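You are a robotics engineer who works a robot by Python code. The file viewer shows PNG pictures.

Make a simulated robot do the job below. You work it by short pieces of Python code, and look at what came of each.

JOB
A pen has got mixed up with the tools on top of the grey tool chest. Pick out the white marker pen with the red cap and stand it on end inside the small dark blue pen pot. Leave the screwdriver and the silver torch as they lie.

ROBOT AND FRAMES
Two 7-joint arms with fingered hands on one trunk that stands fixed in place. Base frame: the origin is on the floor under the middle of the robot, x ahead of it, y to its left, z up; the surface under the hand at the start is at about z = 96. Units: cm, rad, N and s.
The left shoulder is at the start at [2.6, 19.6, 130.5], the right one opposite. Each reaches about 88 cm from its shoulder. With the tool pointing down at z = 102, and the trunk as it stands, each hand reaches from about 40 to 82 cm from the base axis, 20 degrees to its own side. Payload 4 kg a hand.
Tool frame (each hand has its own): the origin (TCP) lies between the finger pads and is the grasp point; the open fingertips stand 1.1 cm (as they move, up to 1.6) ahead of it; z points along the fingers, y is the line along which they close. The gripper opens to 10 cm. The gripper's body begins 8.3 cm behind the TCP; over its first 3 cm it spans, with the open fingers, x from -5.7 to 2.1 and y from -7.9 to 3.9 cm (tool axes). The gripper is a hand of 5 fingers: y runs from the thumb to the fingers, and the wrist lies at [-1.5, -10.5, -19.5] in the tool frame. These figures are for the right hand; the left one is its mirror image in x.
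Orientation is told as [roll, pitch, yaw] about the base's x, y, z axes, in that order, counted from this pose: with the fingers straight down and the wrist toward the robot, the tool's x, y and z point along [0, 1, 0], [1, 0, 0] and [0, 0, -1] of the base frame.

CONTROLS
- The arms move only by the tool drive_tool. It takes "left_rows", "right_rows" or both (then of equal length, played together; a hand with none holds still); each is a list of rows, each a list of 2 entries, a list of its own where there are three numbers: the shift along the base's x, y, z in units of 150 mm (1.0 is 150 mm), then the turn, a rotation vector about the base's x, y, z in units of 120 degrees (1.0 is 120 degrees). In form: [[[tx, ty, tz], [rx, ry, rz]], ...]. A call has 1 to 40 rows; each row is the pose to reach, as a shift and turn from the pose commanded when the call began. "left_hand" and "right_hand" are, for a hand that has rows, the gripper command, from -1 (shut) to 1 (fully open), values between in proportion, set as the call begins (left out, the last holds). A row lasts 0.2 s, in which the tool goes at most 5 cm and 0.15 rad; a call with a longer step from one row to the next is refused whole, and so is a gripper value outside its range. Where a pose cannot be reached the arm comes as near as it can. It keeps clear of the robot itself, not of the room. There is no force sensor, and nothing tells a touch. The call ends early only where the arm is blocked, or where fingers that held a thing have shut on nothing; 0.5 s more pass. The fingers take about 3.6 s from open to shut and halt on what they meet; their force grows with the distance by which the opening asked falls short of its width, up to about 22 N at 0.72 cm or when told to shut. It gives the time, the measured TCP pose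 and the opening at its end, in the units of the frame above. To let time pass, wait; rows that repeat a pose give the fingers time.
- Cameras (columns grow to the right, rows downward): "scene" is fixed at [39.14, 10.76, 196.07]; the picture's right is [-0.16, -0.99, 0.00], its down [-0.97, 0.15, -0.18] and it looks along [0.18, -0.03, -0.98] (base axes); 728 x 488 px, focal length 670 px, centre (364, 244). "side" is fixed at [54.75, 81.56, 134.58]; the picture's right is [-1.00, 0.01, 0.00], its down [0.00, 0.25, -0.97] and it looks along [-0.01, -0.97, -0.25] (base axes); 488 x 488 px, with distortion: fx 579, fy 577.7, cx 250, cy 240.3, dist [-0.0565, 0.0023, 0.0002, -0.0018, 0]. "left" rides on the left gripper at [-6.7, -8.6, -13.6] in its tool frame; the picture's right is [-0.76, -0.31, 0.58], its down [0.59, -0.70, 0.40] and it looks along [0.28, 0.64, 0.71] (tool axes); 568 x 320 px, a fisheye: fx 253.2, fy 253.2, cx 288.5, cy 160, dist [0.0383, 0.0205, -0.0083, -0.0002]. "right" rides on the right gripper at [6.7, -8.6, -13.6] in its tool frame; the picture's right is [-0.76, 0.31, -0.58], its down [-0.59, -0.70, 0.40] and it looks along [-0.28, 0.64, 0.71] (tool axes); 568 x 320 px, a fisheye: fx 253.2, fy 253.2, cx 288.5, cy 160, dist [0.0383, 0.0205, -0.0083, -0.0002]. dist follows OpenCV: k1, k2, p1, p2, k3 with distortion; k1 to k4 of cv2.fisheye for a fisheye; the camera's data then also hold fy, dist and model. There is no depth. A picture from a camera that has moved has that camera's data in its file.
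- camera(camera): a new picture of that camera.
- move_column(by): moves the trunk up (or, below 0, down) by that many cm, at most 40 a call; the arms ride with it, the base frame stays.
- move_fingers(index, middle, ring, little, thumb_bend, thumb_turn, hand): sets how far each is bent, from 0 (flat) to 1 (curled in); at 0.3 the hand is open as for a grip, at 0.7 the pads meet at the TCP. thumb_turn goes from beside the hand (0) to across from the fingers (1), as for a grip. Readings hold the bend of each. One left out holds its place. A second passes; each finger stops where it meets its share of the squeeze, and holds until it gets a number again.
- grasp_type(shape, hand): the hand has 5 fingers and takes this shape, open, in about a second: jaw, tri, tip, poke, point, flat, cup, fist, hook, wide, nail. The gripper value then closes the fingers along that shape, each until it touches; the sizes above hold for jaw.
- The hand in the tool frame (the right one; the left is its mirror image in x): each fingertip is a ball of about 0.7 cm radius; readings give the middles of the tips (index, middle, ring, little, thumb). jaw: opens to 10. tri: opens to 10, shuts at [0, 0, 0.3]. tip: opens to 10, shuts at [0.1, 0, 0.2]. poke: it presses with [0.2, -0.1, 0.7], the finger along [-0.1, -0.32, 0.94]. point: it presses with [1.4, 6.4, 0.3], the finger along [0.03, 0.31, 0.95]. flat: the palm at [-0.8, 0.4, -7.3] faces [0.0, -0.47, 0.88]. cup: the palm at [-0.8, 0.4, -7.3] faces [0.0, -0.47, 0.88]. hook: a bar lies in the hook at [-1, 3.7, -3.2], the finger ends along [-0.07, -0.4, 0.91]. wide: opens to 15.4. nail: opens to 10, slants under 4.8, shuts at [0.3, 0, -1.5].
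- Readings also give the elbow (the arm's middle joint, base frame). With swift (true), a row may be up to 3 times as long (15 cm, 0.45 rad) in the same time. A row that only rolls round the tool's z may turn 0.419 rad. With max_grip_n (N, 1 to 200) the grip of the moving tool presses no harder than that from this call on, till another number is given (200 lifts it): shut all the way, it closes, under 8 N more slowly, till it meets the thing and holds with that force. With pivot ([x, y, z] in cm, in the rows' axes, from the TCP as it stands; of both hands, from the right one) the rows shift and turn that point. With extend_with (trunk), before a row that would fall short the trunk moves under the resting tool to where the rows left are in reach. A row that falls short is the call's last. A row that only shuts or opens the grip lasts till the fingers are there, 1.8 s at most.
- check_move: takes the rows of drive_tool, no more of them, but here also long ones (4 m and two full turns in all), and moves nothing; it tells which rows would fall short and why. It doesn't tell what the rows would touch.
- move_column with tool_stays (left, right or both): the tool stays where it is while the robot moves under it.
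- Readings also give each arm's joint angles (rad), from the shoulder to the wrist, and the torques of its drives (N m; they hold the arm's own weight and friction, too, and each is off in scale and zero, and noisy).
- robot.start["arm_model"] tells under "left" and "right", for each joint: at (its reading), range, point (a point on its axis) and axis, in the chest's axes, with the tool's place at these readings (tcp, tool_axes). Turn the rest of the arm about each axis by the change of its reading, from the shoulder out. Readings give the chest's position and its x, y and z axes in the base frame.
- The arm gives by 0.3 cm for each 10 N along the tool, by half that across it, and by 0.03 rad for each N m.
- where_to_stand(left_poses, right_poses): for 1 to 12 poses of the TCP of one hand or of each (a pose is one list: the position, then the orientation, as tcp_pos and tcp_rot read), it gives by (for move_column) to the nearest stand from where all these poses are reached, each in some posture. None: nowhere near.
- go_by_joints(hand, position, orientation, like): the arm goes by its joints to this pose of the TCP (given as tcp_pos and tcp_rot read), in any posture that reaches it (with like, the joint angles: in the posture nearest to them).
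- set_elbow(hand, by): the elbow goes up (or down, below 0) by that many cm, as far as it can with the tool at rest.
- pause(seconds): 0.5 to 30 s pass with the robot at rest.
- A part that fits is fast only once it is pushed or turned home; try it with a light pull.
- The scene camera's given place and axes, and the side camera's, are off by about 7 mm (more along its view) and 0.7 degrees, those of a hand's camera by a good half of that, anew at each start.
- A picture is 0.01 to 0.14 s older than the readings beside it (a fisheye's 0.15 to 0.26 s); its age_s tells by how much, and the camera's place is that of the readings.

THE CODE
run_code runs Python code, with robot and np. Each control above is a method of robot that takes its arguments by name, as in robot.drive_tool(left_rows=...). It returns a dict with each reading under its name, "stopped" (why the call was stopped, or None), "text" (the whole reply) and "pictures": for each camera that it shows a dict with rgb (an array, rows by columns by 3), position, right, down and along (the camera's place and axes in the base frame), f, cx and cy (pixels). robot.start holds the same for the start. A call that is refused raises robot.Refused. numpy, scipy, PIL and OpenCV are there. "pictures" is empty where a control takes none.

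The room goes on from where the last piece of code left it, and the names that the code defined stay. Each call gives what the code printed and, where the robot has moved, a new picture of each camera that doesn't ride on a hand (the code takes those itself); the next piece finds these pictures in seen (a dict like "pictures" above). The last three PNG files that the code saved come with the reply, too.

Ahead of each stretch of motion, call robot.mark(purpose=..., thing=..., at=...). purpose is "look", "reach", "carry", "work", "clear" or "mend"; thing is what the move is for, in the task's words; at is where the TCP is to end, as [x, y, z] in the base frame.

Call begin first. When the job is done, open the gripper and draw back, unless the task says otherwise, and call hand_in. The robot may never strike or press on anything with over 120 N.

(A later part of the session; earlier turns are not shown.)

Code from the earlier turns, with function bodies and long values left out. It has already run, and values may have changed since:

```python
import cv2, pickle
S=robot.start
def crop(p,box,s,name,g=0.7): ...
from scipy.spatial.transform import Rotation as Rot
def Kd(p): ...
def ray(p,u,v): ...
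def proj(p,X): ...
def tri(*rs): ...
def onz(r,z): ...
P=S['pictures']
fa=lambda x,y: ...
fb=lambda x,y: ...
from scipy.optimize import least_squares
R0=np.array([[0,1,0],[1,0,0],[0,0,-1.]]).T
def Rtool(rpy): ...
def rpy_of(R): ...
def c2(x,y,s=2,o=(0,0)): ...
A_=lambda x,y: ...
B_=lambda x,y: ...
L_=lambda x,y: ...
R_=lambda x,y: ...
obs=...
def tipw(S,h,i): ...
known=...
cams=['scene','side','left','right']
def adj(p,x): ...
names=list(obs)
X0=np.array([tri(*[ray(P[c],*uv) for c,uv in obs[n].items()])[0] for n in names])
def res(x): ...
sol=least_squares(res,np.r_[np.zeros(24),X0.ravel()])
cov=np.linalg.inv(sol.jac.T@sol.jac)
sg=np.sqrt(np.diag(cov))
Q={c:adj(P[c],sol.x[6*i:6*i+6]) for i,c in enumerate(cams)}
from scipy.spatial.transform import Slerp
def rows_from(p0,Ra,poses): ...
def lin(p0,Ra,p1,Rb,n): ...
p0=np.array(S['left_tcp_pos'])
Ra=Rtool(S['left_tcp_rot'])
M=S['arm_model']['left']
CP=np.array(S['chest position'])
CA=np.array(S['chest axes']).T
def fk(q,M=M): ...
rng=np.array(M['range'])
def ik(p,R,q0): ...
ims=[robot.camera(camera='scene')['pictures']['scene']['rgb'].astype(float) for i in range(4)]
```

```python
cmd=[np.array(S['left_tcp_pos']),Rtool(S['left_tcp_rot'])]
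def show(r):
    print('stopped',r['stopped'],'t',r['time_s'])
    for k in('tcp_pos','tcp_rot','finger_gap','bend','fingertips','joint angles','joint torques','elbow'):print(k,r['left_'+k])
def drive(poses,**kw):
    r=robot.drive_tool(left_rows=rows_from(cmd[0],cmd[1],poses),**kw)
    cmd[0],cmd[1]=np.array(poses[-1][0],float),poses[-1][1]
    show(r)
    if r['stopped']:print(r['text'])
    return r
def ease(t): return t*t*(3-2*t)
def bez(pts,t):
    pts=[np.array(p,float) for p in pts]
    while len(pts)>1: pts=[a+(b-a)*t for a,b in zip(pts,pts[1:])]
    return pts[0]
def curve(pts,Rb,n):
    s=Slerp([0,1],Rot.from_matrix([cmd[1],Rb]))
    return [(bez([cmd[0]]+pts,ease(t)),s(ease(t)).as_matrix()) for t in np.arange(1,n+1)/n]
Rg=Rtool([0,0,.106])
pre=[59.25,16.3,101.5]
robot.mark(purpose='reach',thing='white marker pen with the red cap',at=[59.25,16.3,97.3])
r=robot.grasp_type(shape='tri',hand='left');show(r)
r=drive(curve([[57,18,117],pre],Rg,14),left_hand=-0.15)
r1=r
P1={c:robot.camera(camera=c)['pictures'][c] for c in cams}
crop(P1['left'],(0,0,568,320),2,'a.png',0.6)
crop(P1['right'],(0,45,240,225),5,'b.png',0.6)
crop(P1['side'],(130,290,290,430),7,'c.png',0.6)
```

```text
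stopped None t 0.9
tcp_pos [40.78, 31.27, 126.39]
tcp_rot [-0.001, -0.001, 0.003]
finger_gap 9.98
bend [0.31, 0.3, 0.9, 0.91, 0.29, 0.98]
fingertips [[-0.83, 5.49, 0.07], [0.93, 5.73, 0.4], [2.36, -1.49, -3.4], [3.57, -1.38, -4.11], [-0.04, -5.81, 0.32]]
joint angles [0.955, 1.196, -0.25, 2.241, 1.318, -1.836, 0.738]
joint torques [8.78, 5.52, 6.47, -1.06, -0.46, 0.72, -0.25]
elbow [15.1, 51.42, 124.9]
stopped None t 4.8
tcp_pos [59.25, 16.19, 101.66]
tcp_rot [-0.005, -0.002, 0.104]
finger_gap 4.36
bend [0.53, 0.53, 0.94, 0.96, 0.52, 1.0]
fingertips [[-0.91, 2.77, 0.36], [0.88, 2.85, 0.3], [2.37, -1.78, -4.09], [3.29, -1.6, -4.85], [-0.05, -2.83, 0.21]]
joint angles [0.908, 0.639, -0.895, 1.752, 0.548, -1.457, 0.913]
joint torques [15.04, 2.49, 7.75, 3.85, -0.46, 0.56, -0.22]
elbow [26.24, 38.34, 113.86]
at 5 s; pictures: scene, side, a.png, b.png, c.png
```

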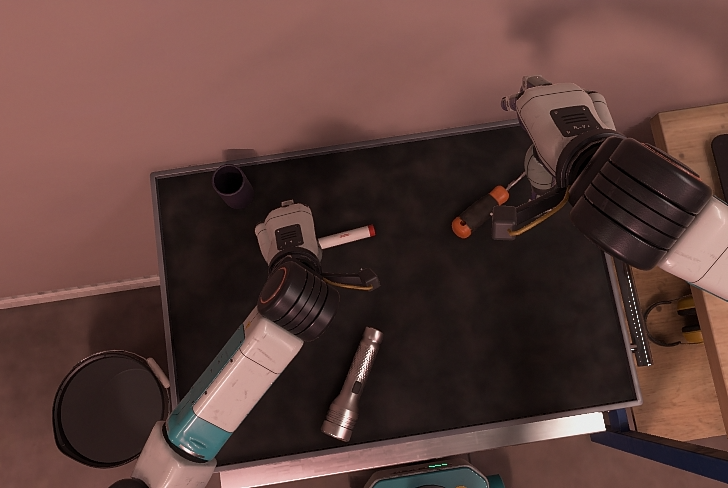

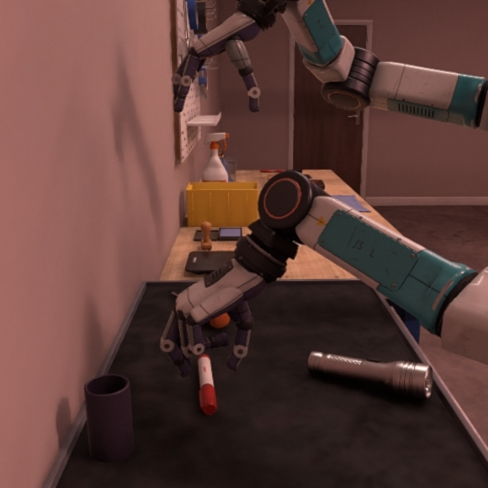

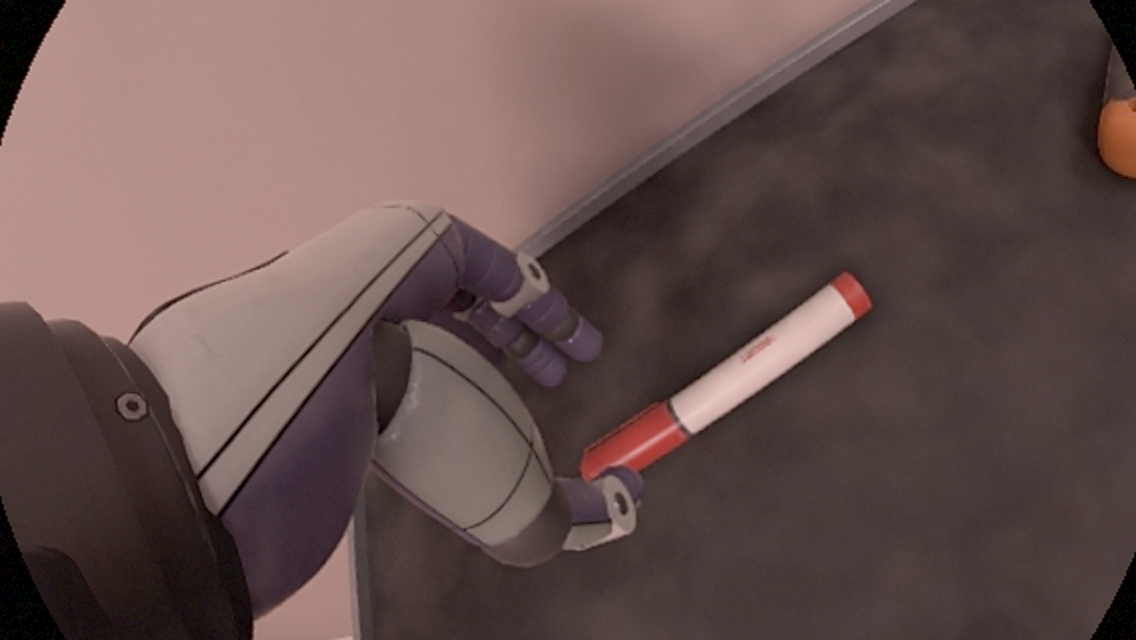

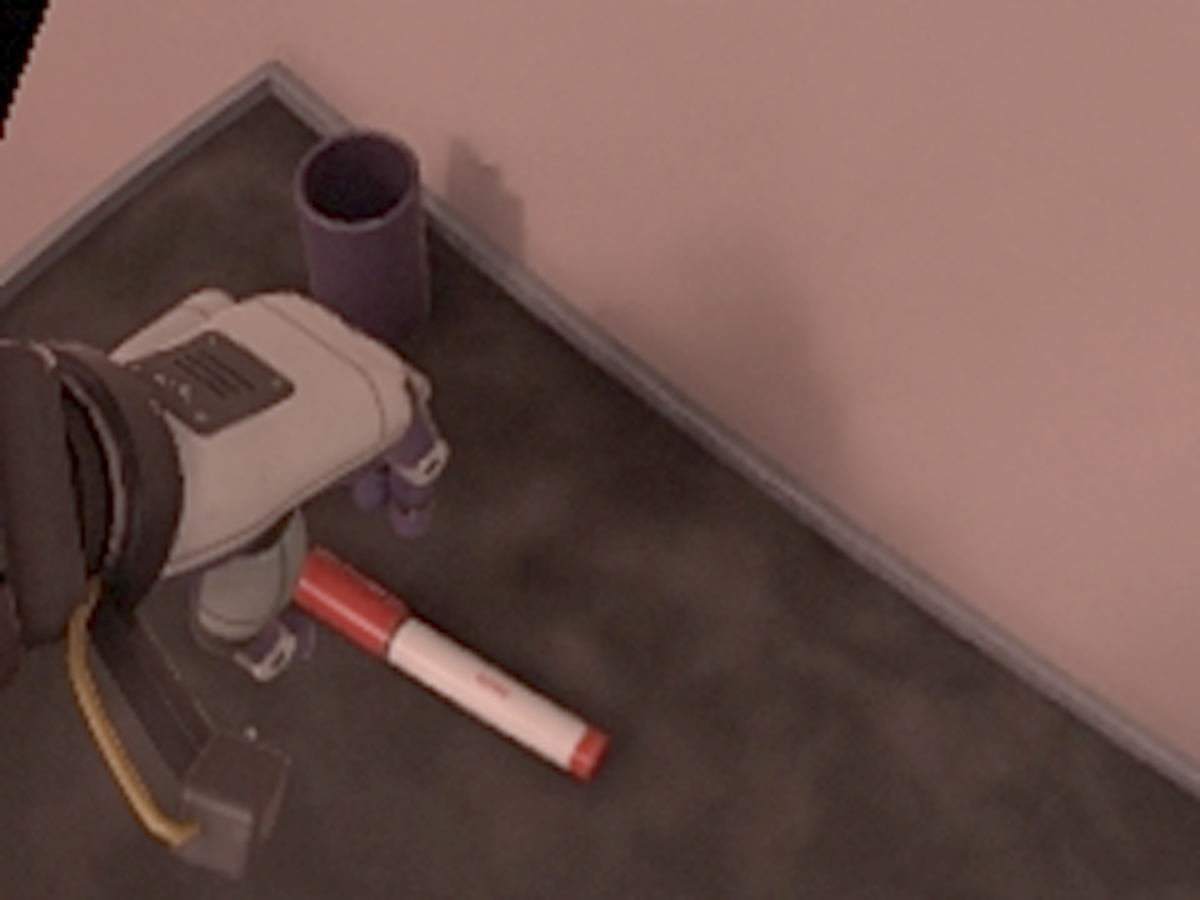

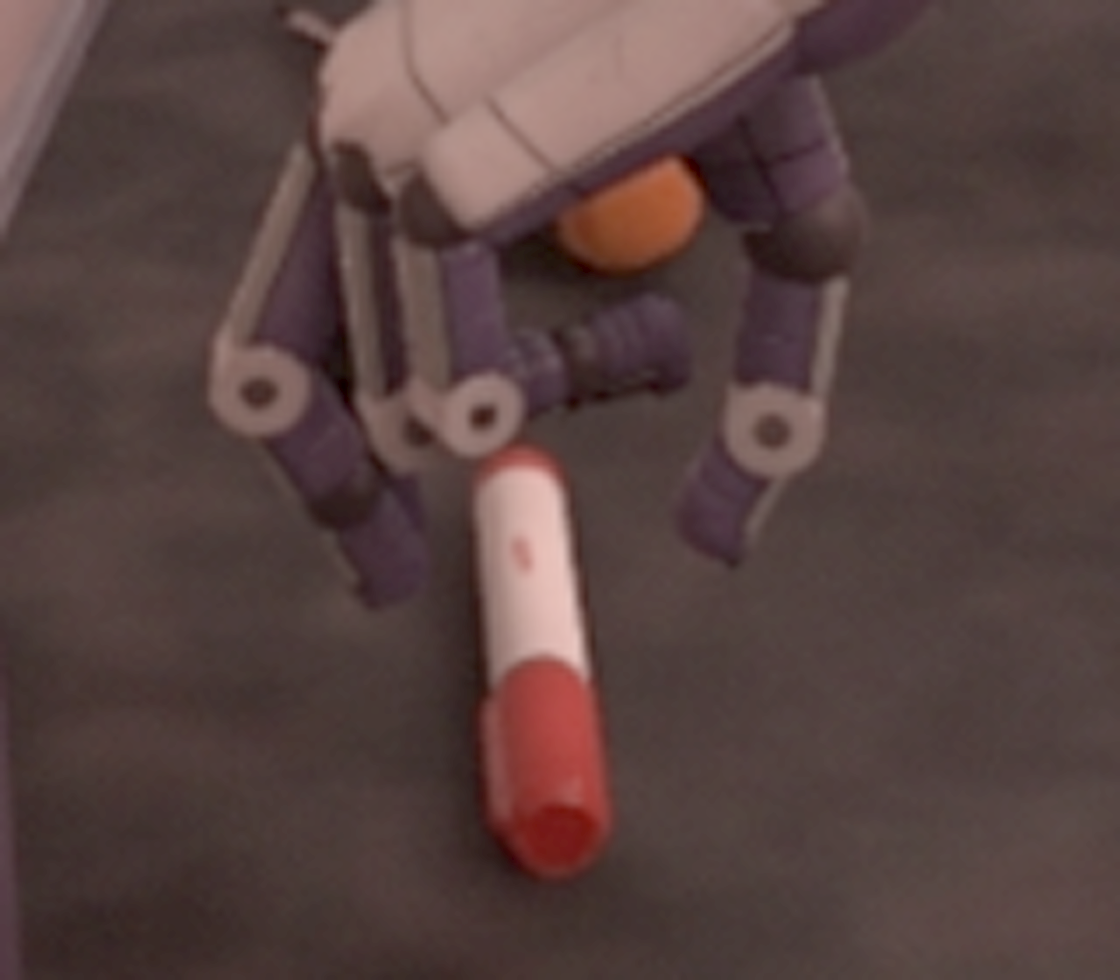

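```python
def adj(p,x):
    q=dict(p);B=np.array([p['right'],p['down'],p['along']]).T
    q['position']=p['position']+B@x[:3]
    B2=B@Rot.from_rotvec(x[3:]).as_matrix()
    q['right'],q['down'],q['along']=B2.T
    q['cx']=p['cx']-.5;q['cy']=p['cy']-.5
    return q
O=[(n,c,P[c],uv,.7) for n in obs for c,uv in obs[n].items()]
K=[(c,P[c],X,uv,1.5) for c,X,uv in known]
O+=[('tail','left',P1['left'],c2(857,287),1.),('join','left',P1['left'],c2(681,417),1.)]
s7=lambda x,y:c2(x,y,7,(130,290));r5=lambda x,y:c2(x,y,5,(0,45))
K+=[('side',P1['side'],tipw(r1,'left',4),s7(716,522),.8),('side',P1['side'],tipw(r1,'left',1),s7(390,568),.8),
('right',P1['right'],tipw(r1,'left',0),r5(410,519),.8),('right',P1['right'],tipw(r1,'left',1),r5(371,494),.8),
('left',P1['left'],tipw(r1,'left',0),c2(586,344),1.5),('left',P1['left'],tipw(r1,'left',1),c2(550,370),1.5),('left',P1['left'],tipw(r1,'left',4),c2(622,487),2)]
def ba():
    global E,XS
    names=list(dict.fromkeys(o[0] for o in O))
    X0=np.array([tri(*[ray(p,*uv) for m,c,p,uv,s in O if m==n])[0] for n in names])
    def res(x):
        r=[];D={}
        for i,c in enumerate(cams):
            d=x[6*i:6*i+6];D[c]=d;k=1 if i<2 else .6
            r+=list(d[:3]/(np.array([.45,.45,.8])*k))+list(d[3:]/(.009*k))
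        X=dict(zip(names,x[24:].reshape(-1,3)))
        for n,c,p,uv,s in O: r+=list((proj(adj(p,D[c]),X[n])[0]-uv)/s)
        for c,p,Xi,uv,s in K: r+=list((proj(adj(p,D[c]),Xi)[0]-uv)/s)
        return np.array(r)
    sol=least_squares(res,np.r_[np.zeros(24),X0.ravel()],loss='soft_l1',f_scale=2)
    sg=np.sqrt(np.diag(np.linalg.inv(sol.jac.T@sol.jac)))
    E={c:sol.x[6*i:6*i+6] for i,c in enumerate(cams)};XS=dict(zip(names,sol.x[24:].reshape(-1,3)))
    print(sol.cost)
    for c in cams:print(c,E[c][:3],np.degrees(E[c][3:]))
    for n,s in zip(names,sg[24:].reshape(-1,3)):print(n,XS[n],s)
    for c,p,Xi,uv,s in K:print(c,proj(adj(p,E[c]),Xi)[0]-uv)
ba()
q=adj(P1['left'],E['left'])
im=cv2.resize(P1['left']['rgb'],None,fx=4,fy=4,interpolation=cv2.INTER_CUBIC)
for X in [XS['capend'],XS['tail'],XS['join']]+[tipw(r1,'left',i) for i in(0,1,4)]:
    u=(proj(q,X)[0]+.5)*4;cv2.circle(im,(int(u[0]),int(u[1])),3,(0,255,0),-1)
crop(im,(950,450,1850,1150),1,'a.png',.6)
```

```text
31.70441755295459
scene [-0.   -0.25 -0.81] [ 0.81 -0.02 -0.31]
side [-0.27 -0.27  0.54] [-0.49  0.03  0.48]
left [-0.06  0.17 -0.03] [-0.09 -0.24 -0.01]
right [-0.65  0.9   0.22] [ 0.01 -0.18  0.55]
rim [ 69.43  25.74 104.18] [0.09 0.1  0.11]
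capend [59.07 19.29 97.18] [0.08 0.1  0.12]
tail [60.51  5.87 97.25] [0.08 0.1  0.13]
join [59.58 14.49 97.11] [0.12 0.09 0.25]
cFL [74.67 38.79 96.78] [0.23 0.2  0.38]
cFR [ 74.2  -28.06  97.4 ] [0.21 0.34 0.28]
cNR [ 29.06 -28.66  96.87] [0.19 0.32 0.32]
sbutt [58.81 -7.39 97.86] [0.11 0.15 0.18]
stip [ 68.33 -22.14  97.09] [0.18 0.25 0.25]
ttail [45.58  8.02 97.7 ] [0.09 0.12 0.14]
thead [31.57 16.02 98.46] [0.11 0.14 0.16]
side [0.51 0.67]
side [0.36 0.68]
side [0.46 0.98]
left [1.49 2.15]
left [0.9  0.62]
left [-0.05  1.31]
right [-0.67  0.67]
right [0.42 0.33]
right [0.68 2.19]
side [-0.94 -0.63]
side [-0.36 -0.16]
right [-0.28  0.09]
right [-0.23 -0.74]
left [-0.28 -0.63]
left [-0.8  -1.22]
left [-1.96 -0.08]
at 5 s; pictures: a.png
```

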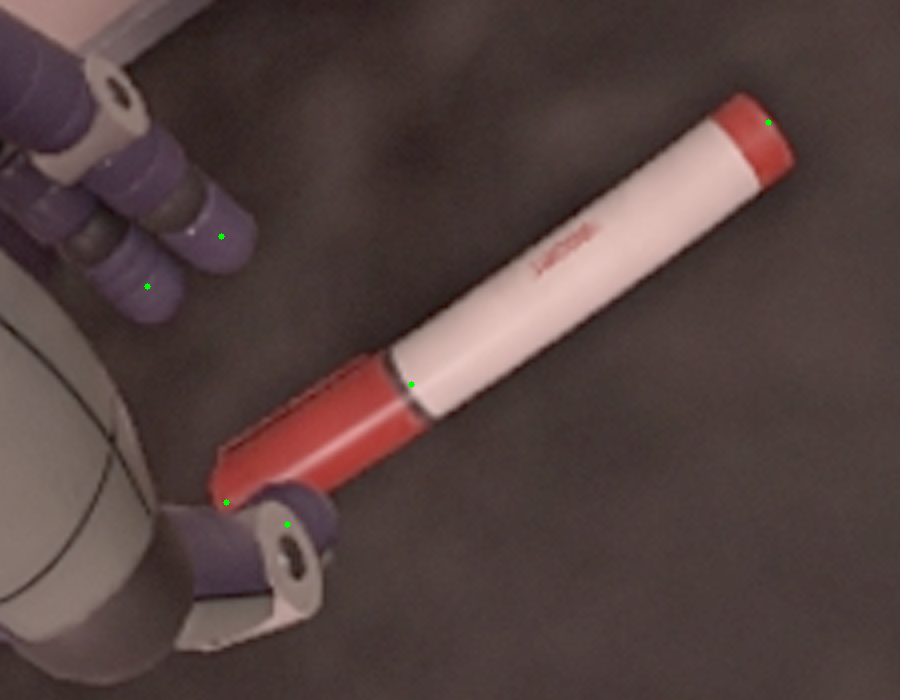

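```python
g=[59.43,16.7,97.3]
robot.mark(purpose='reach',thing='white marker pen with the red cap',at=g)
r=drive(curve([[59.43,16.7,99.5],g],Rg,5))
r=drive([(np.array(g),Rg)],left_hand=-1,max_grip_n=12)
r2=r
P2={c:robot.camera(camera=c)['pictures'][c] for c in cams}
crop(P2['left'],(200,40,520,300),4,'a.png',0.6)
crop(P2['side'],(130,300,290,440),7,'c.png',0.6)
```

```text
stopped None t 6.1
tcp_pos [59.42, 16.7, 97.53]
tcp_rot [-0.005, 0.0, 0.104]
finger_gap 4.36
bend [0.53, 0.53, 0.94, 0.96, 0.52, 1.0]
fingertips [[-0.91, 2.77, 0.36], [0.88, 2.85, 0.3], [2.37, -1.78, -4.09], [3.29, -1.6, -4.85], [-0.05, -2.83, 0.21]]
joint angles [0.846, 0.634, -0.911, 1.698, 0.499, -1.367, 0.913]
joint torques [14.7, 2.05, 7.0, 3.85, -0.59, 0.7, -0.28]
elbow [24.81, 38.29, 112.08]
stopped None t 8.2
tcp_pos [59.42, 16.69, 97.58]
tcp_rot [-0.005, -0.002, 0.104]
finger_gap 1.58
bend [0.66, 0.67, 0.97, 1.0, 0.62, 1.0]
fingertips [[-0.93, 1.25, 0.26], [0.91, 1.08, 0.41], [2.28, -1.79, -4.61], [3.17, -1.66, -5.5], [-0.15, -1.78, 0.2]]
joint angles [0.846, 0.634, -0.911, 1.7, 0.499, -1.368, 0.913]
joint torques [14.65, 2.23, 7.07, 3.66, -0.44, 0.57, -0.25]
elbow [25.13, 37.82, 112.4]
at 8 s; pictures: scene, side, a.png, c.png
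```

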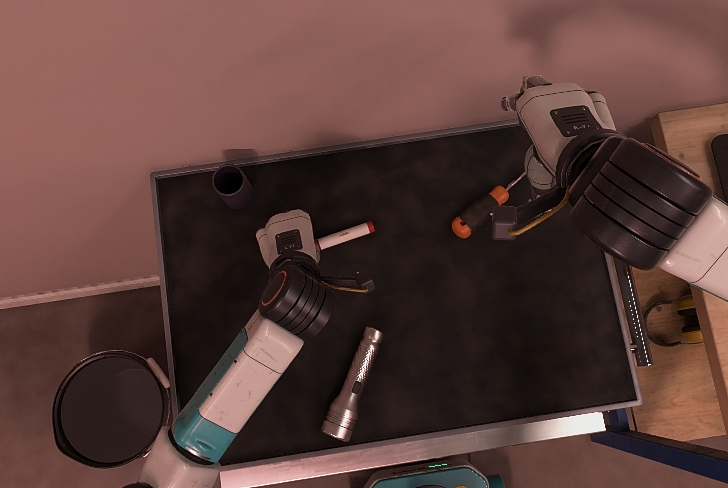

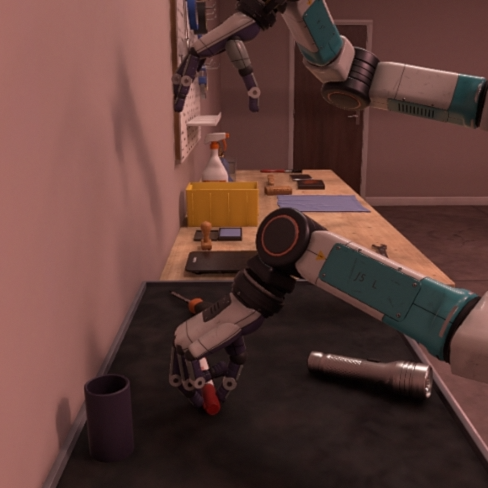

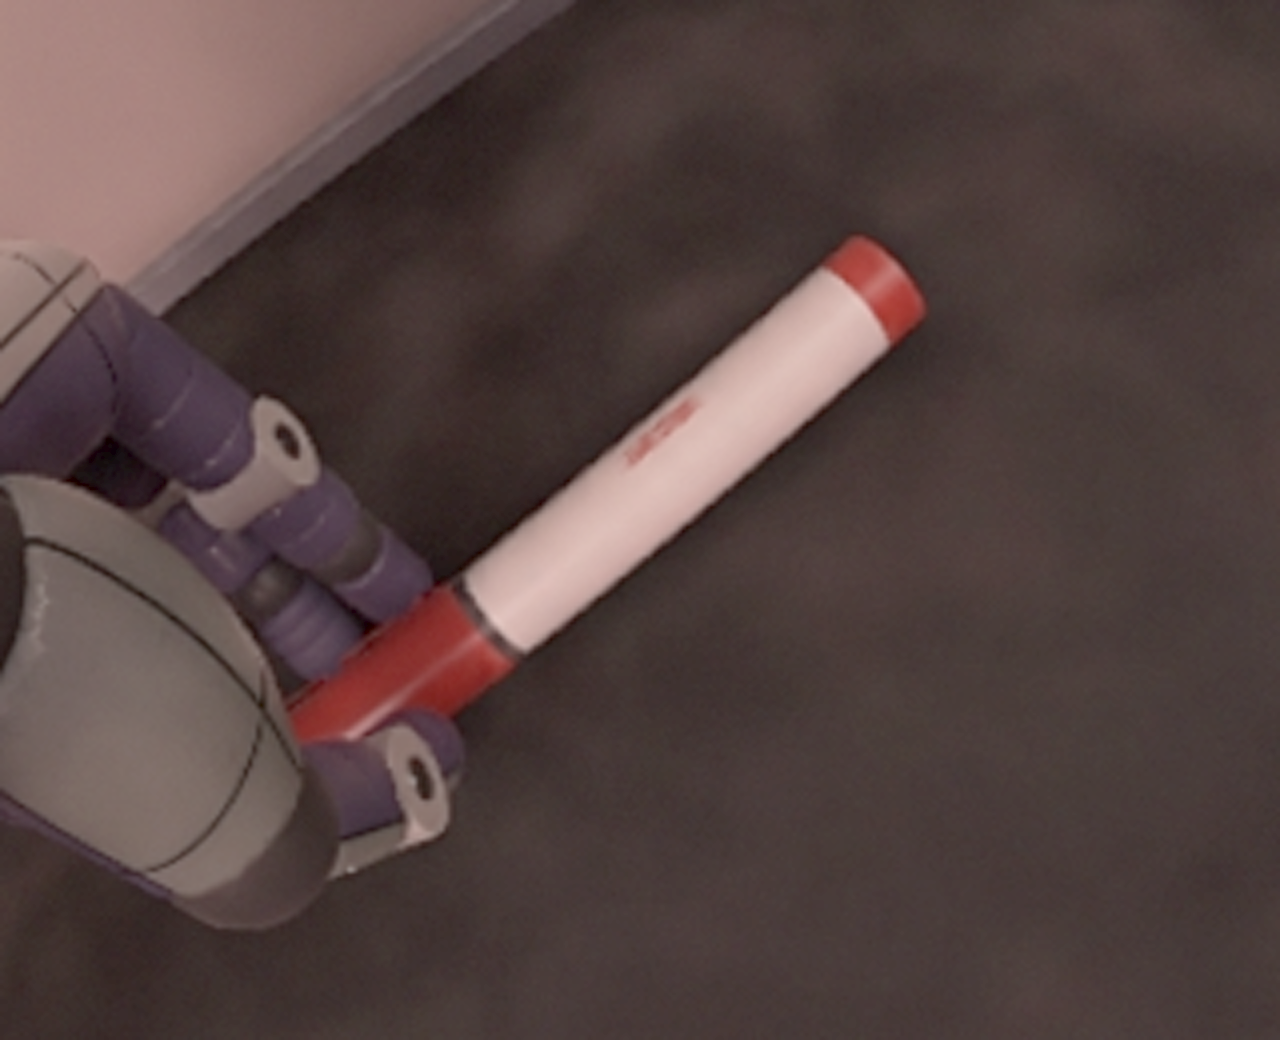

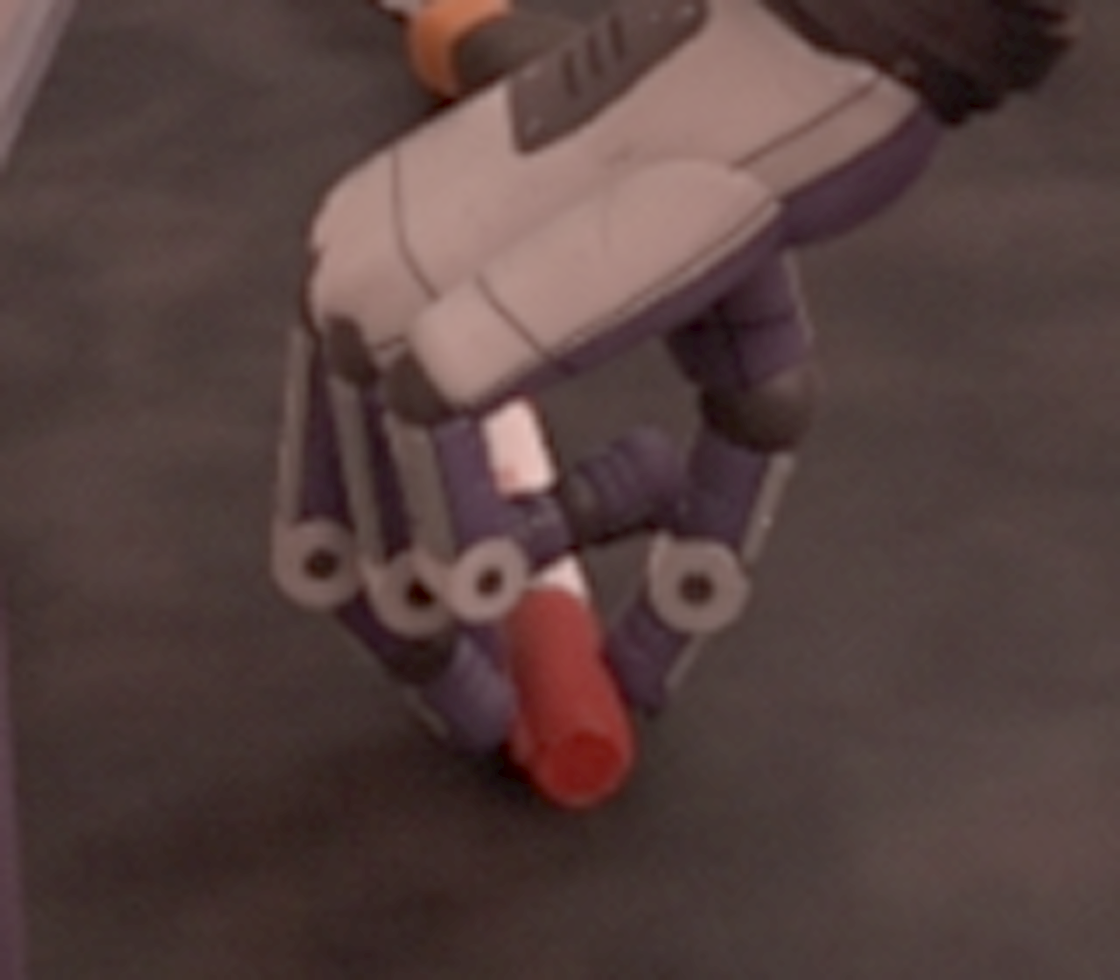

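```python
robot.mark(purpose='carry',thing='white marker pen with the red cap',at=[69.4,25.7,107.5])
r=drive(curve([[59.43,16.7,102.0]],Rg,5))
r3=r
import time;time.sleep(.3)
P3={c:robot.camera(camera=c)['pictures'][c] for c in cams}
crop(P3['left'],(200,40,520,300),4,'a.png',0.6)
crop(P3['scene'],(250,180,400,290),7,'b.png',0.6)
crop(P3['side'],(130,270,290,410),7,'c.png',0.6)
```

```text
stopped None t 9.7
tcp_pos [59.45, 16.56, 102.02]
tcp_rot [-0.005, 0.0, 0.104]
finger_gap 1.45
bend [0.66, 0.67, 1.0, 1.0, 0.62, 1.0]
fingertips [[-0.95, 1.19, 0.35], [0.91, 1.08, 0.41], [2.32, -1.97, -5.34], [3.14, -1.68, -6.25], [-0.16, -1.85, 0.24]]
joint angles [0.906, 0.639, -0.876, 1.747, 0.553, -1.464, 0.895]
joint torques [15.58, 1.67, 7.21, 3.2, -0.52, 0.69, -0.29]
elbow [26.4, 38.26, 113.78]
at 10 s; pictures: scene, side, a.png, b.png, c.png
```

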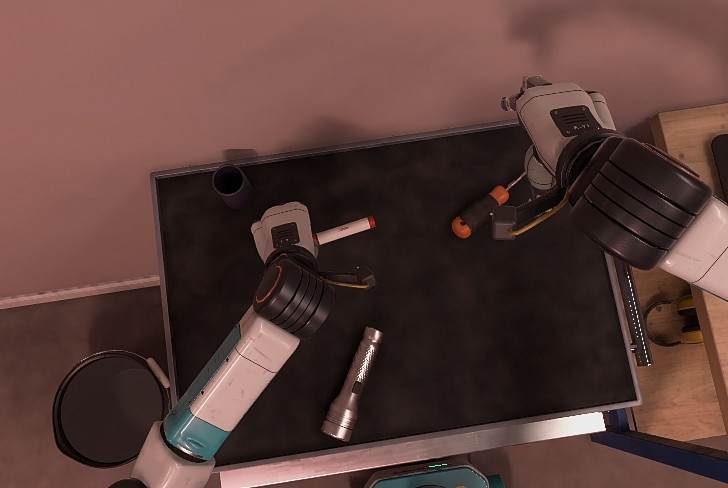

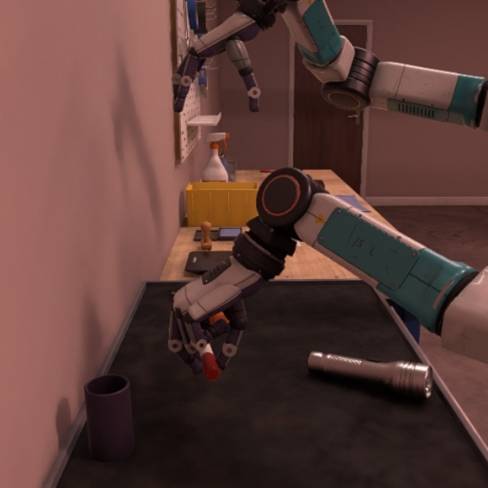

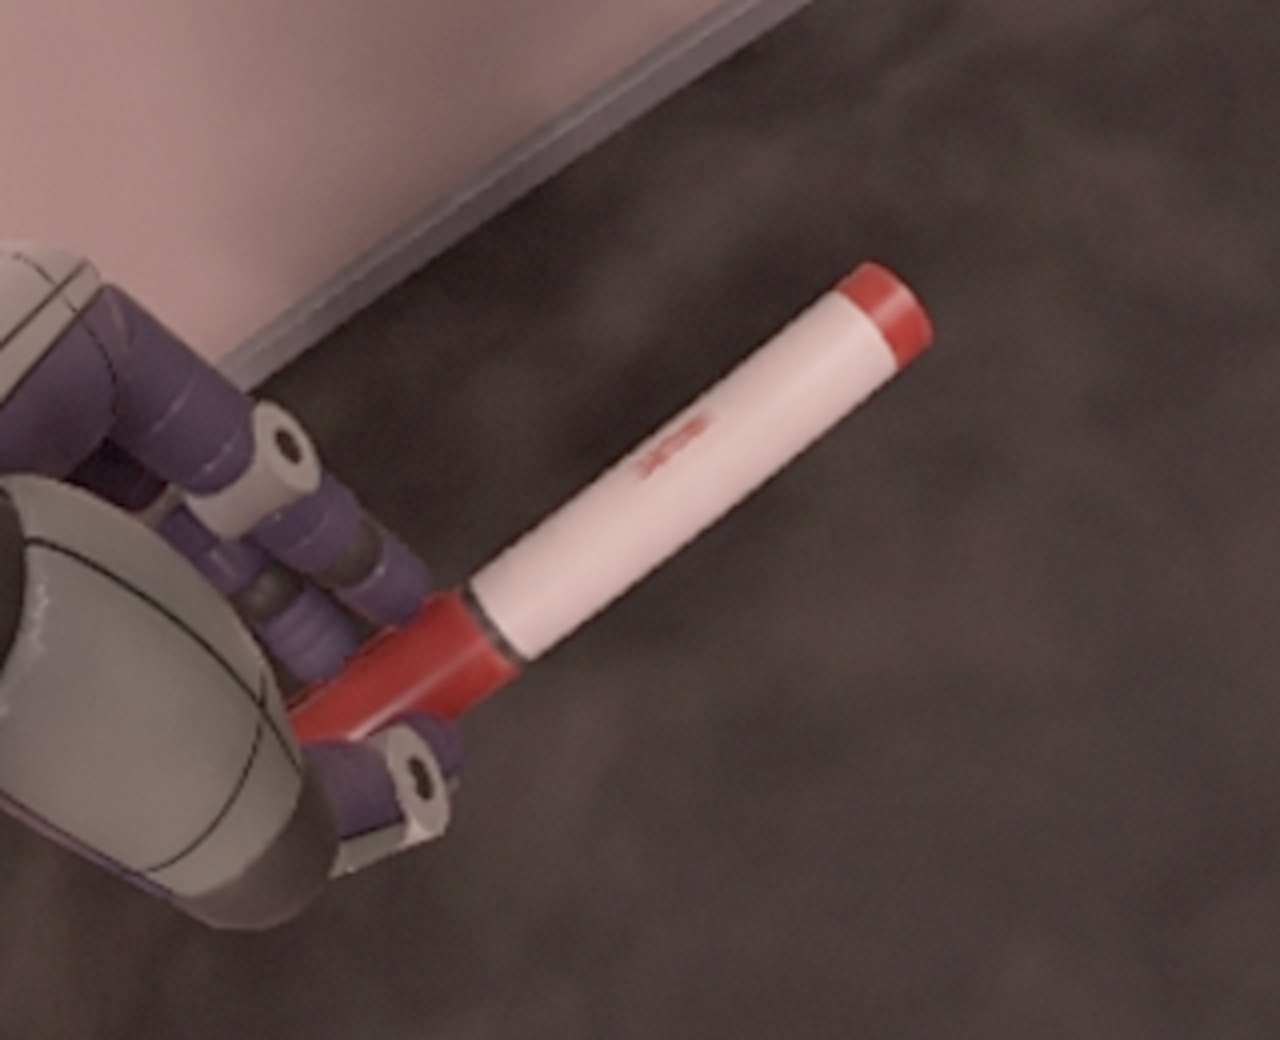

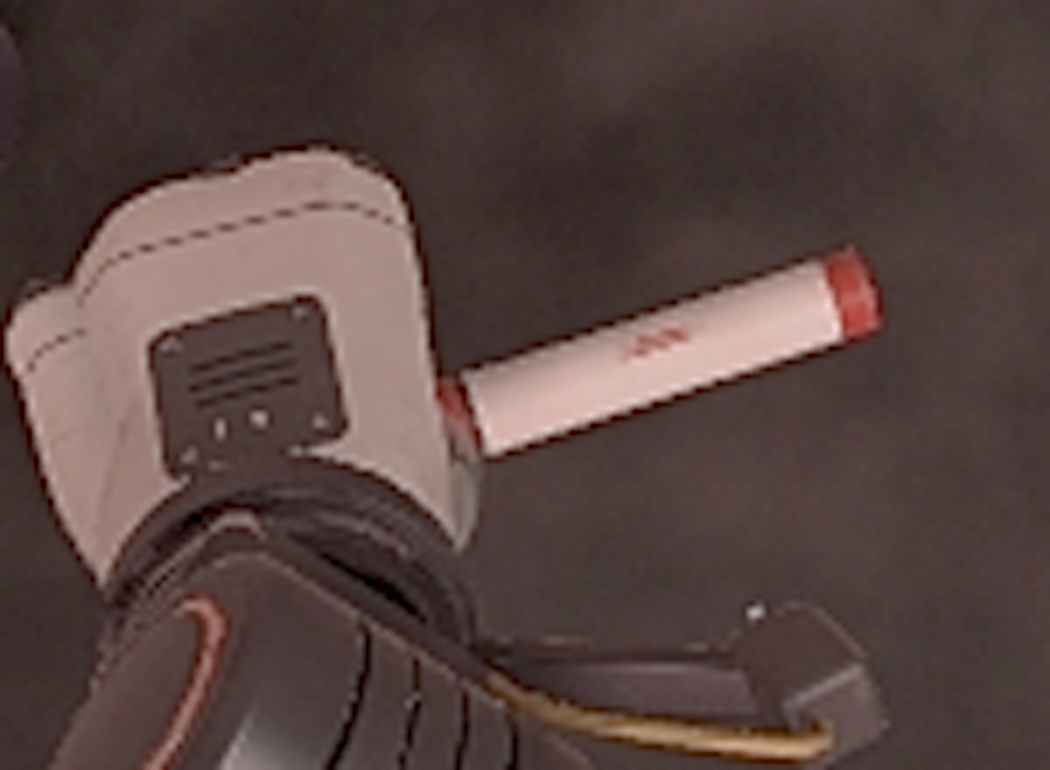

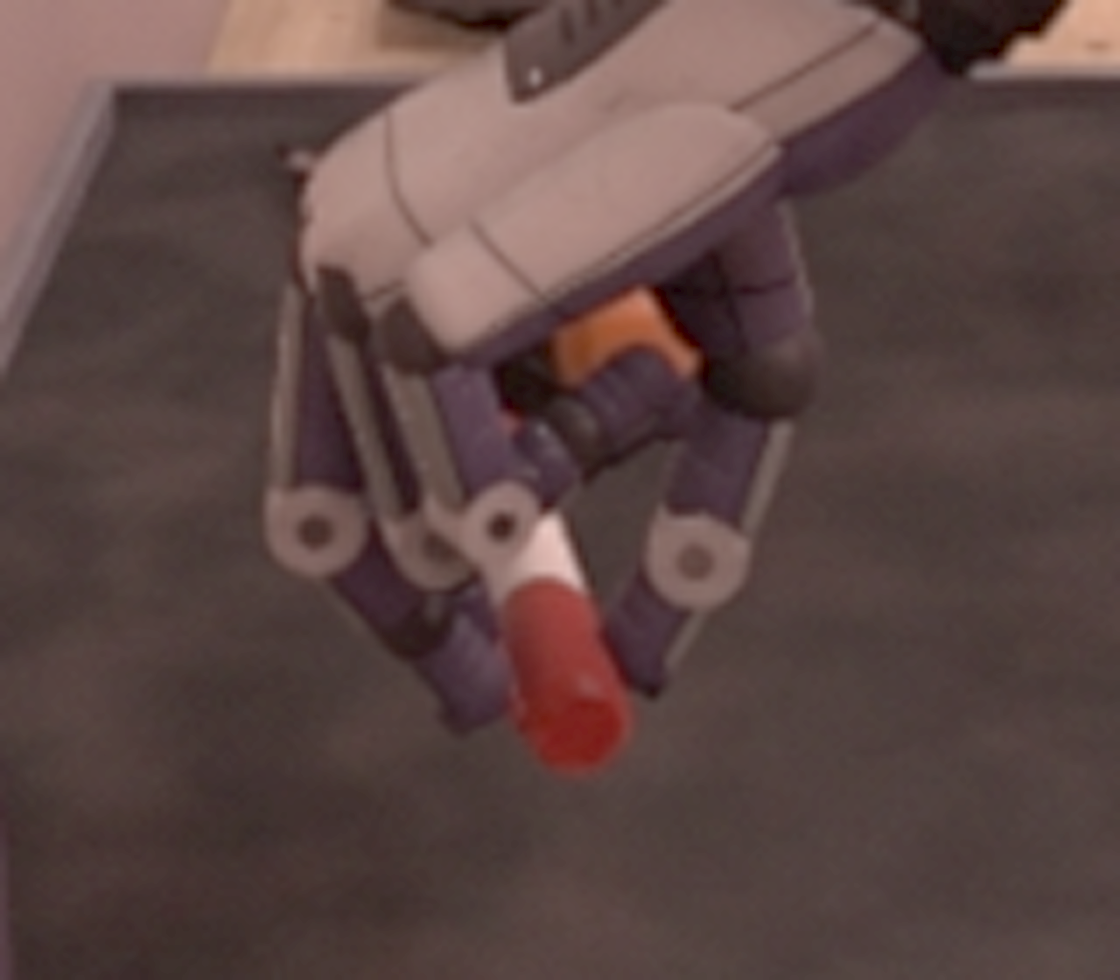

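```python
def RR(PP,c,uv): return ray(adj(PP[c],E[c]),*uv)
l4=lambda x,y:c2(x,y,4,(200,40))
tail,e=tri(RR(P3,'scene',c2(873,290,7,(250,180))),RR(P3,'left',l4(901,299)));print(tail,e)
join,e=tri(RR(P3,'scene',c2(470,417,7,(250,180))),RR(P3,'left',l4(495,625)));print(join,e)
def totool(r,X): return Rtool(r['left_tcp_rot']).T@(X-np.array(r['left_tcp_pos']))
u=(tail-join)/np.linalg.norm(tail-join);print(np.linalg.norm(tail-join))
cap=tail-13.5*u
print(cap,proj(adj(P3['side'],E['side']),cap),c2(579,728,7,(130,270)))
tT=totool(r3,tail);jT=totool(r3,join);cT=totool(r3,cap);print(tT,jT,cT)
dT=(tT-jT)/np.linalg.norm(tT-jT);print(dT)
def upright(Rn,dT):
    d=Rn@dT;ax=np.cross(d,[0,0,-1]);a=np.arcsin(np.linalg.norm(ax))
    return Rot.from_rotvec(ax/np.linalg.norm(ax)*a).as_matrix()@Rn
Rp=upright(Rtool([np.pi/2,0,np.radians(-62)]),dT);print(rpy_of(Rp))
rim=XS['rim']
hov=rim+[0,0,1.8]-Rp@tT;print(hov)
path=curve([[59.5,16.7,113],[63,20,119.5],hov],Rp,22)
q=np.array(r3['left_joint angles'])
for p,R in path:
    q=ik(p,R,q);pts=fk(q)[2]
    print(p,'tail',p+R@tT,'cam',p+R@[-6.7,-8.6,-13.6],'wr',pts[5],'el',pts[3])
fin=hov-[0,0,9.4]
print('final cam',fin+Rp@[-6.7,-8.6,-13.6],'wrist',fin+Rp@[1.5,-10.5,-19.5])
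print(robot.check_move(left_rows=rows_from(cmd[0],cmd[1],path+lin(hov,Rp,fin,Rp,4)))['text'])
```

```text
[ 61.     5.81 100.81] [0.05, 0.05]
[ 59.48  14.5  101.14] [0.0, 0.0]
8.826668397183509
[ 58.68  19.1  101.31] [[211.66 377.51]] (212.28571428571428, 373.57142857142856)
[-10.85   0.42   1.27] [-2.05 -0.18  0.89] [ 2.61 -0.5   0.7 ]
[-1.    0.07  0.04]
[ 1.53  0.07 -1.08]
[ 68.87  25.08 116.88]
[ 59.43  16.7  102.2 ] tail [ 60.94   5.96 100.84] cam [ 51.49   9.06 115.7 ] wr [ 48.74  16.97 121.65] el [ 26.41  38.23 113.76]
[ 59.44  16.71 102.76] tail [ 60.79   5.98 101.15] cam [ 51.2    8.87 115.97] wr [ 48.52  16.68 122.08] el [ 26.57  38.27 114.03]
[ 59.47  16.73 103.64] tail [ 60.56   6.04 101.63] cam [ 50.76   8.6  116.36] wr [ 48.16  16.23 122.73] el [ 26.81  38.33 114.45]
[ 59.53  16.77 104.77] tail [ 60.29   6.18 102.22] cam [ 50.2    8.32 116.82] wr [ 47.71  15.7  123.53] el [ 27.11  38.42 115.02]
[ 59.63  16.87 106.09] tail [ 60.03   6.43 102.89] cam [ 49.56   8.09 117.29] wr [ 47.17  15.13 124.38] el [ 27.43  38.54 115.69]
[ 59.8   17.02 107.55] tail [ 59.81   6.84 103.58] cam [ 48.9    7.98 117.7 ] wr [ 46.59  14.6  125.21] el [ 27.74  38.7  116.45]
[ 60.05  17.25 109.06] tail [ 59.67   7.44 104.26] cam [ 48.25   8.05 118.01] wr [ 45.99  14.17 125.95] el [ 28.    38.94 117.26]
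[ 60.39  17.55 110.57] tail [ 59.66   8.24 104.9 ] cam [ 47.68   8.37 118.17] wr [ 45.41  13.89 126.54] el [ 28.16  39.27 118.08]
[ 60.83  17.95 112.02] tail [ 59.79   9.27 105.47] cam [ 47.21   8.96 118.17] wr [ 44.89  13.83 126.92] el [ 28.2   39.7  118.88]
[ 61.36  18.42 113.36] tail [ 60.1   10.5  105.94] cam [ 46.91   9.84 117.99] wr [ 44.46  14.   127.06] el [ 28.09  40.26 119.62]
[ 61.98  18.98 114.55] tail [ 60.59  11.92 106.32] cam [ 46.78  11.02 117.64] wr [ 44.15  14.44 126.97] el [ 27.81  40.92 120.28]
[ 62.68  19.61 115.54] tail [ 61.26  13.5  106.6 ] cam [ 46.86  12.46 117.14] wr [ 43.98  15.14 126.64] el [ 27.39  41.68 120.85]
[ 63.44  20.3  116.33] tail [ 62.09  15.17 106.77] cam [ 47.14  14.12 116.52] wr [ 43.97  16.08 126.1 ] el [ 26.84  42.48 121.33]
[ 64.25  21.02 116.9 ] tail [ 63.05  16.9  106.85] cam [ 47.61  15.94 115.81] wr [ 44.1   17.21 125.39] el [ 26.21  43.28 121.71]
[ 65.08  21.76 117.26] tail [ 64.1   18.61 106.84] cam [ 48.24  17.84 115.04] wr [ 44.37  18.48 124.55] el [ 25.56  44.02 122.  ]
[ 65.9   22.48 117.43] tail [ 65.2   20.25 106.76] cam [ 48.98  19.73 114.27] wr [ 44.76  19.83 123.64] el [ 24.92  44.68 122.21]
[ 66.68  23.17 117.45] tail [ 66.28  21.76 106.62] cam [ 49.78  21.54 113.51] wr [ 45.21  21.16 122.71] el [ 24.36  45.21 122.33]
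[ 67.39  23.79 117.36] tail [ 67.28  23.09 106.45] cam [ 50.57  23.17 112.82] wr [ 45.7   22.42 121.84] el [ 23.9   45.61 122.38]
[ 68.    24.32 117.21] tail [ 68.15  24.2  106.28] cam [ 51.29  24.56 112.23] wr [ 46.15  23.51 121.07] el [ 23.56  45.89 122.37]
[ 68.47  24.73 117.05] tail [ 68.83  25.03 106.13] cam [ 51.88  25.62 111.77] wr [ 46.54  24.37 120.46] el [ 23.32  46.06 122.32]
[ 68.77  24.99 116.92] tail [ 69.28  25.56 106.02] cam [ 52.26  26.3  111.47] wr [ 46.79  24.92 120.06] el [ 23.18  46.15 122.26]
[ 68.87  25.08 116.88] tail [ 69.43  25.74 105.98] cam [ 52.4   26.54 111.37] wr [ 46.89  25.12 119.92] el [ 23.14  46.18 122.24]
final cam [ 52.4   26.54 101.97] wrist [ 46.88  25.1  110.52]
every row is in reach
left fingertips at the last pose, as now bent (base frame): [[69.6, 24.2, 106.5], [69.8, 24.3, 108.3], [63.3, 24.2, 110.2], [62.8, 23.5, 111.1], [68.3, 26.8, 107.5]]
at 10 s; pictures: scene, side
```

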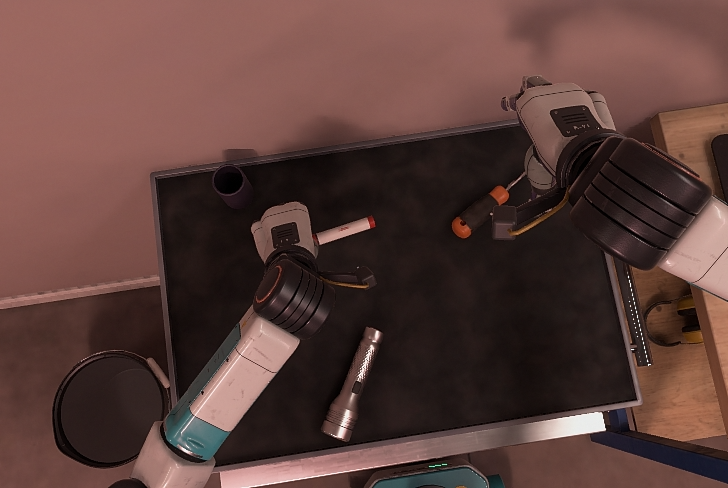

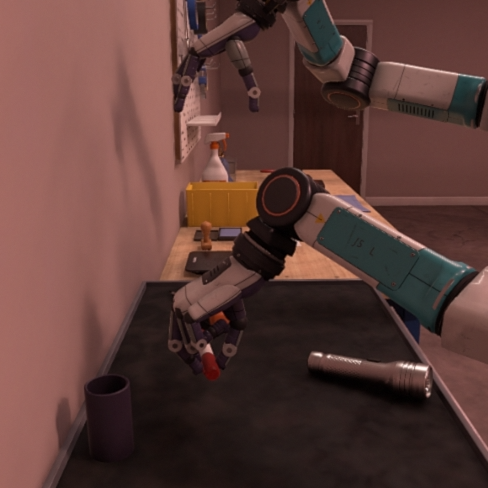

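```python
robot.mark(purpose='carry',thing='white marker pen with the red cap',at=[float(v) for v in fin])
r=drive(path);r4=r
time.sleep(.3)
P4={c:robot.camera(camera=c)['pictures'][c] for c in cams}
crop(P4['left'],(248,0,568,260),4,'a.png',0.6)
crop(P4['right'],(0,0,200,150),6,'b.png',0.6)
crop(P4['side'],(30,230,230,470),5,'c.png',0.6)
```

```text
stopped stopped in row 11 (left hand): the held thing left the tool; the commanded pose is now the measured one t 12.2
tcp_pos [61.76, 18.89, 113.98]
tcp_rot [0.731, -0.208, -0.47]
finger_gap 0.0
bend [0.71, 0.71, 0.94, 0.96, 0.7, 1.0]
fingertips [[-0.93, 0.48, 0.12], [0.84, 0.3, 0.37], [2.34, -1.65, -4.13], [3.26, -1.57, -4.87], [0.02, -0.88, 0.26]]
joint angles [1.152, 0.738, -1.124, 1.951, 0.281, -1.435, 0.396]
joint torques [15.34, 1.68, 8.13, 1.67, -0.86, 0.62, -0.27]
elbow [27.71, 40.53, 119.99]
time_s: 12.2
left_tcp_pos: [61.76, 18.89, 113.98]
left_tcp_rot: [0.731, -0.208, -0.47]
left_finger_gap: 0.0
left_shape: tri
left_bend: [0.71, 0.71, 0.94, 0.96, 0.7, 1.0]
left_fingertips: [[-0.93, 0.48, 0.12], [0.84, 0.3, 0.37], [2.34, -1.65, -4.13], [3.26, -1.57, -4.87], [0.02, -0.88, 0.26]]
left_joint angles: [1.152, 0.738, -1.124, 1.951, 0.281, -1.435, 0.396]
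left_joint torques: [15.34, 1.68, 8.13, 1.67, -0.86, 0.62, -0.27]
left_elbow: [27.71, 40.53, 119.99]
right_tcp_pos: [58.6, -8.92, 131.88]
right_tcp_rot: [0.001, 0.0, 0.001]
right_finger_gap: 10.0
right_shape: jaw
right_bend: [0.3, 0.3, 0.3, 0.3, 0.3, 0.98]
right_fingertips: [[0.66, 5.45, 0.06], [-1.07, 5.73, 0.4], [-2.81, 5.66, 0.04], [-4.25, 5.34, -2.1], [-0.01, -5.84, 0.29]]
right_joint angles: [1.728, 0.513, -1.143, 1.573, -2.012, 1.717, -2.21]
right_joint torques: [22.93, 0.93, 9.16, 0.01, -1.41, -0.28, 0.03]
right_elbow: [33.21, -34.15, 136.44]
left joints allow a turn about the tool's z of: [3.665, -2.618]
trunk travel left (down, up): [-50.3, 24.4]
chest position: [0.78, 0.11, 130.64]
chest axes: [[0.9998, 0.0, -0.0206], [0.0, 1.0, -0.0001], [0.0206, 0.0001, 0.9998]]
stopped in row 11 (left hand): the held thing left the tool; the commanded pose is now the measured one
at 12 s; pictures: scene, side, a.png, b.png, c.png
```

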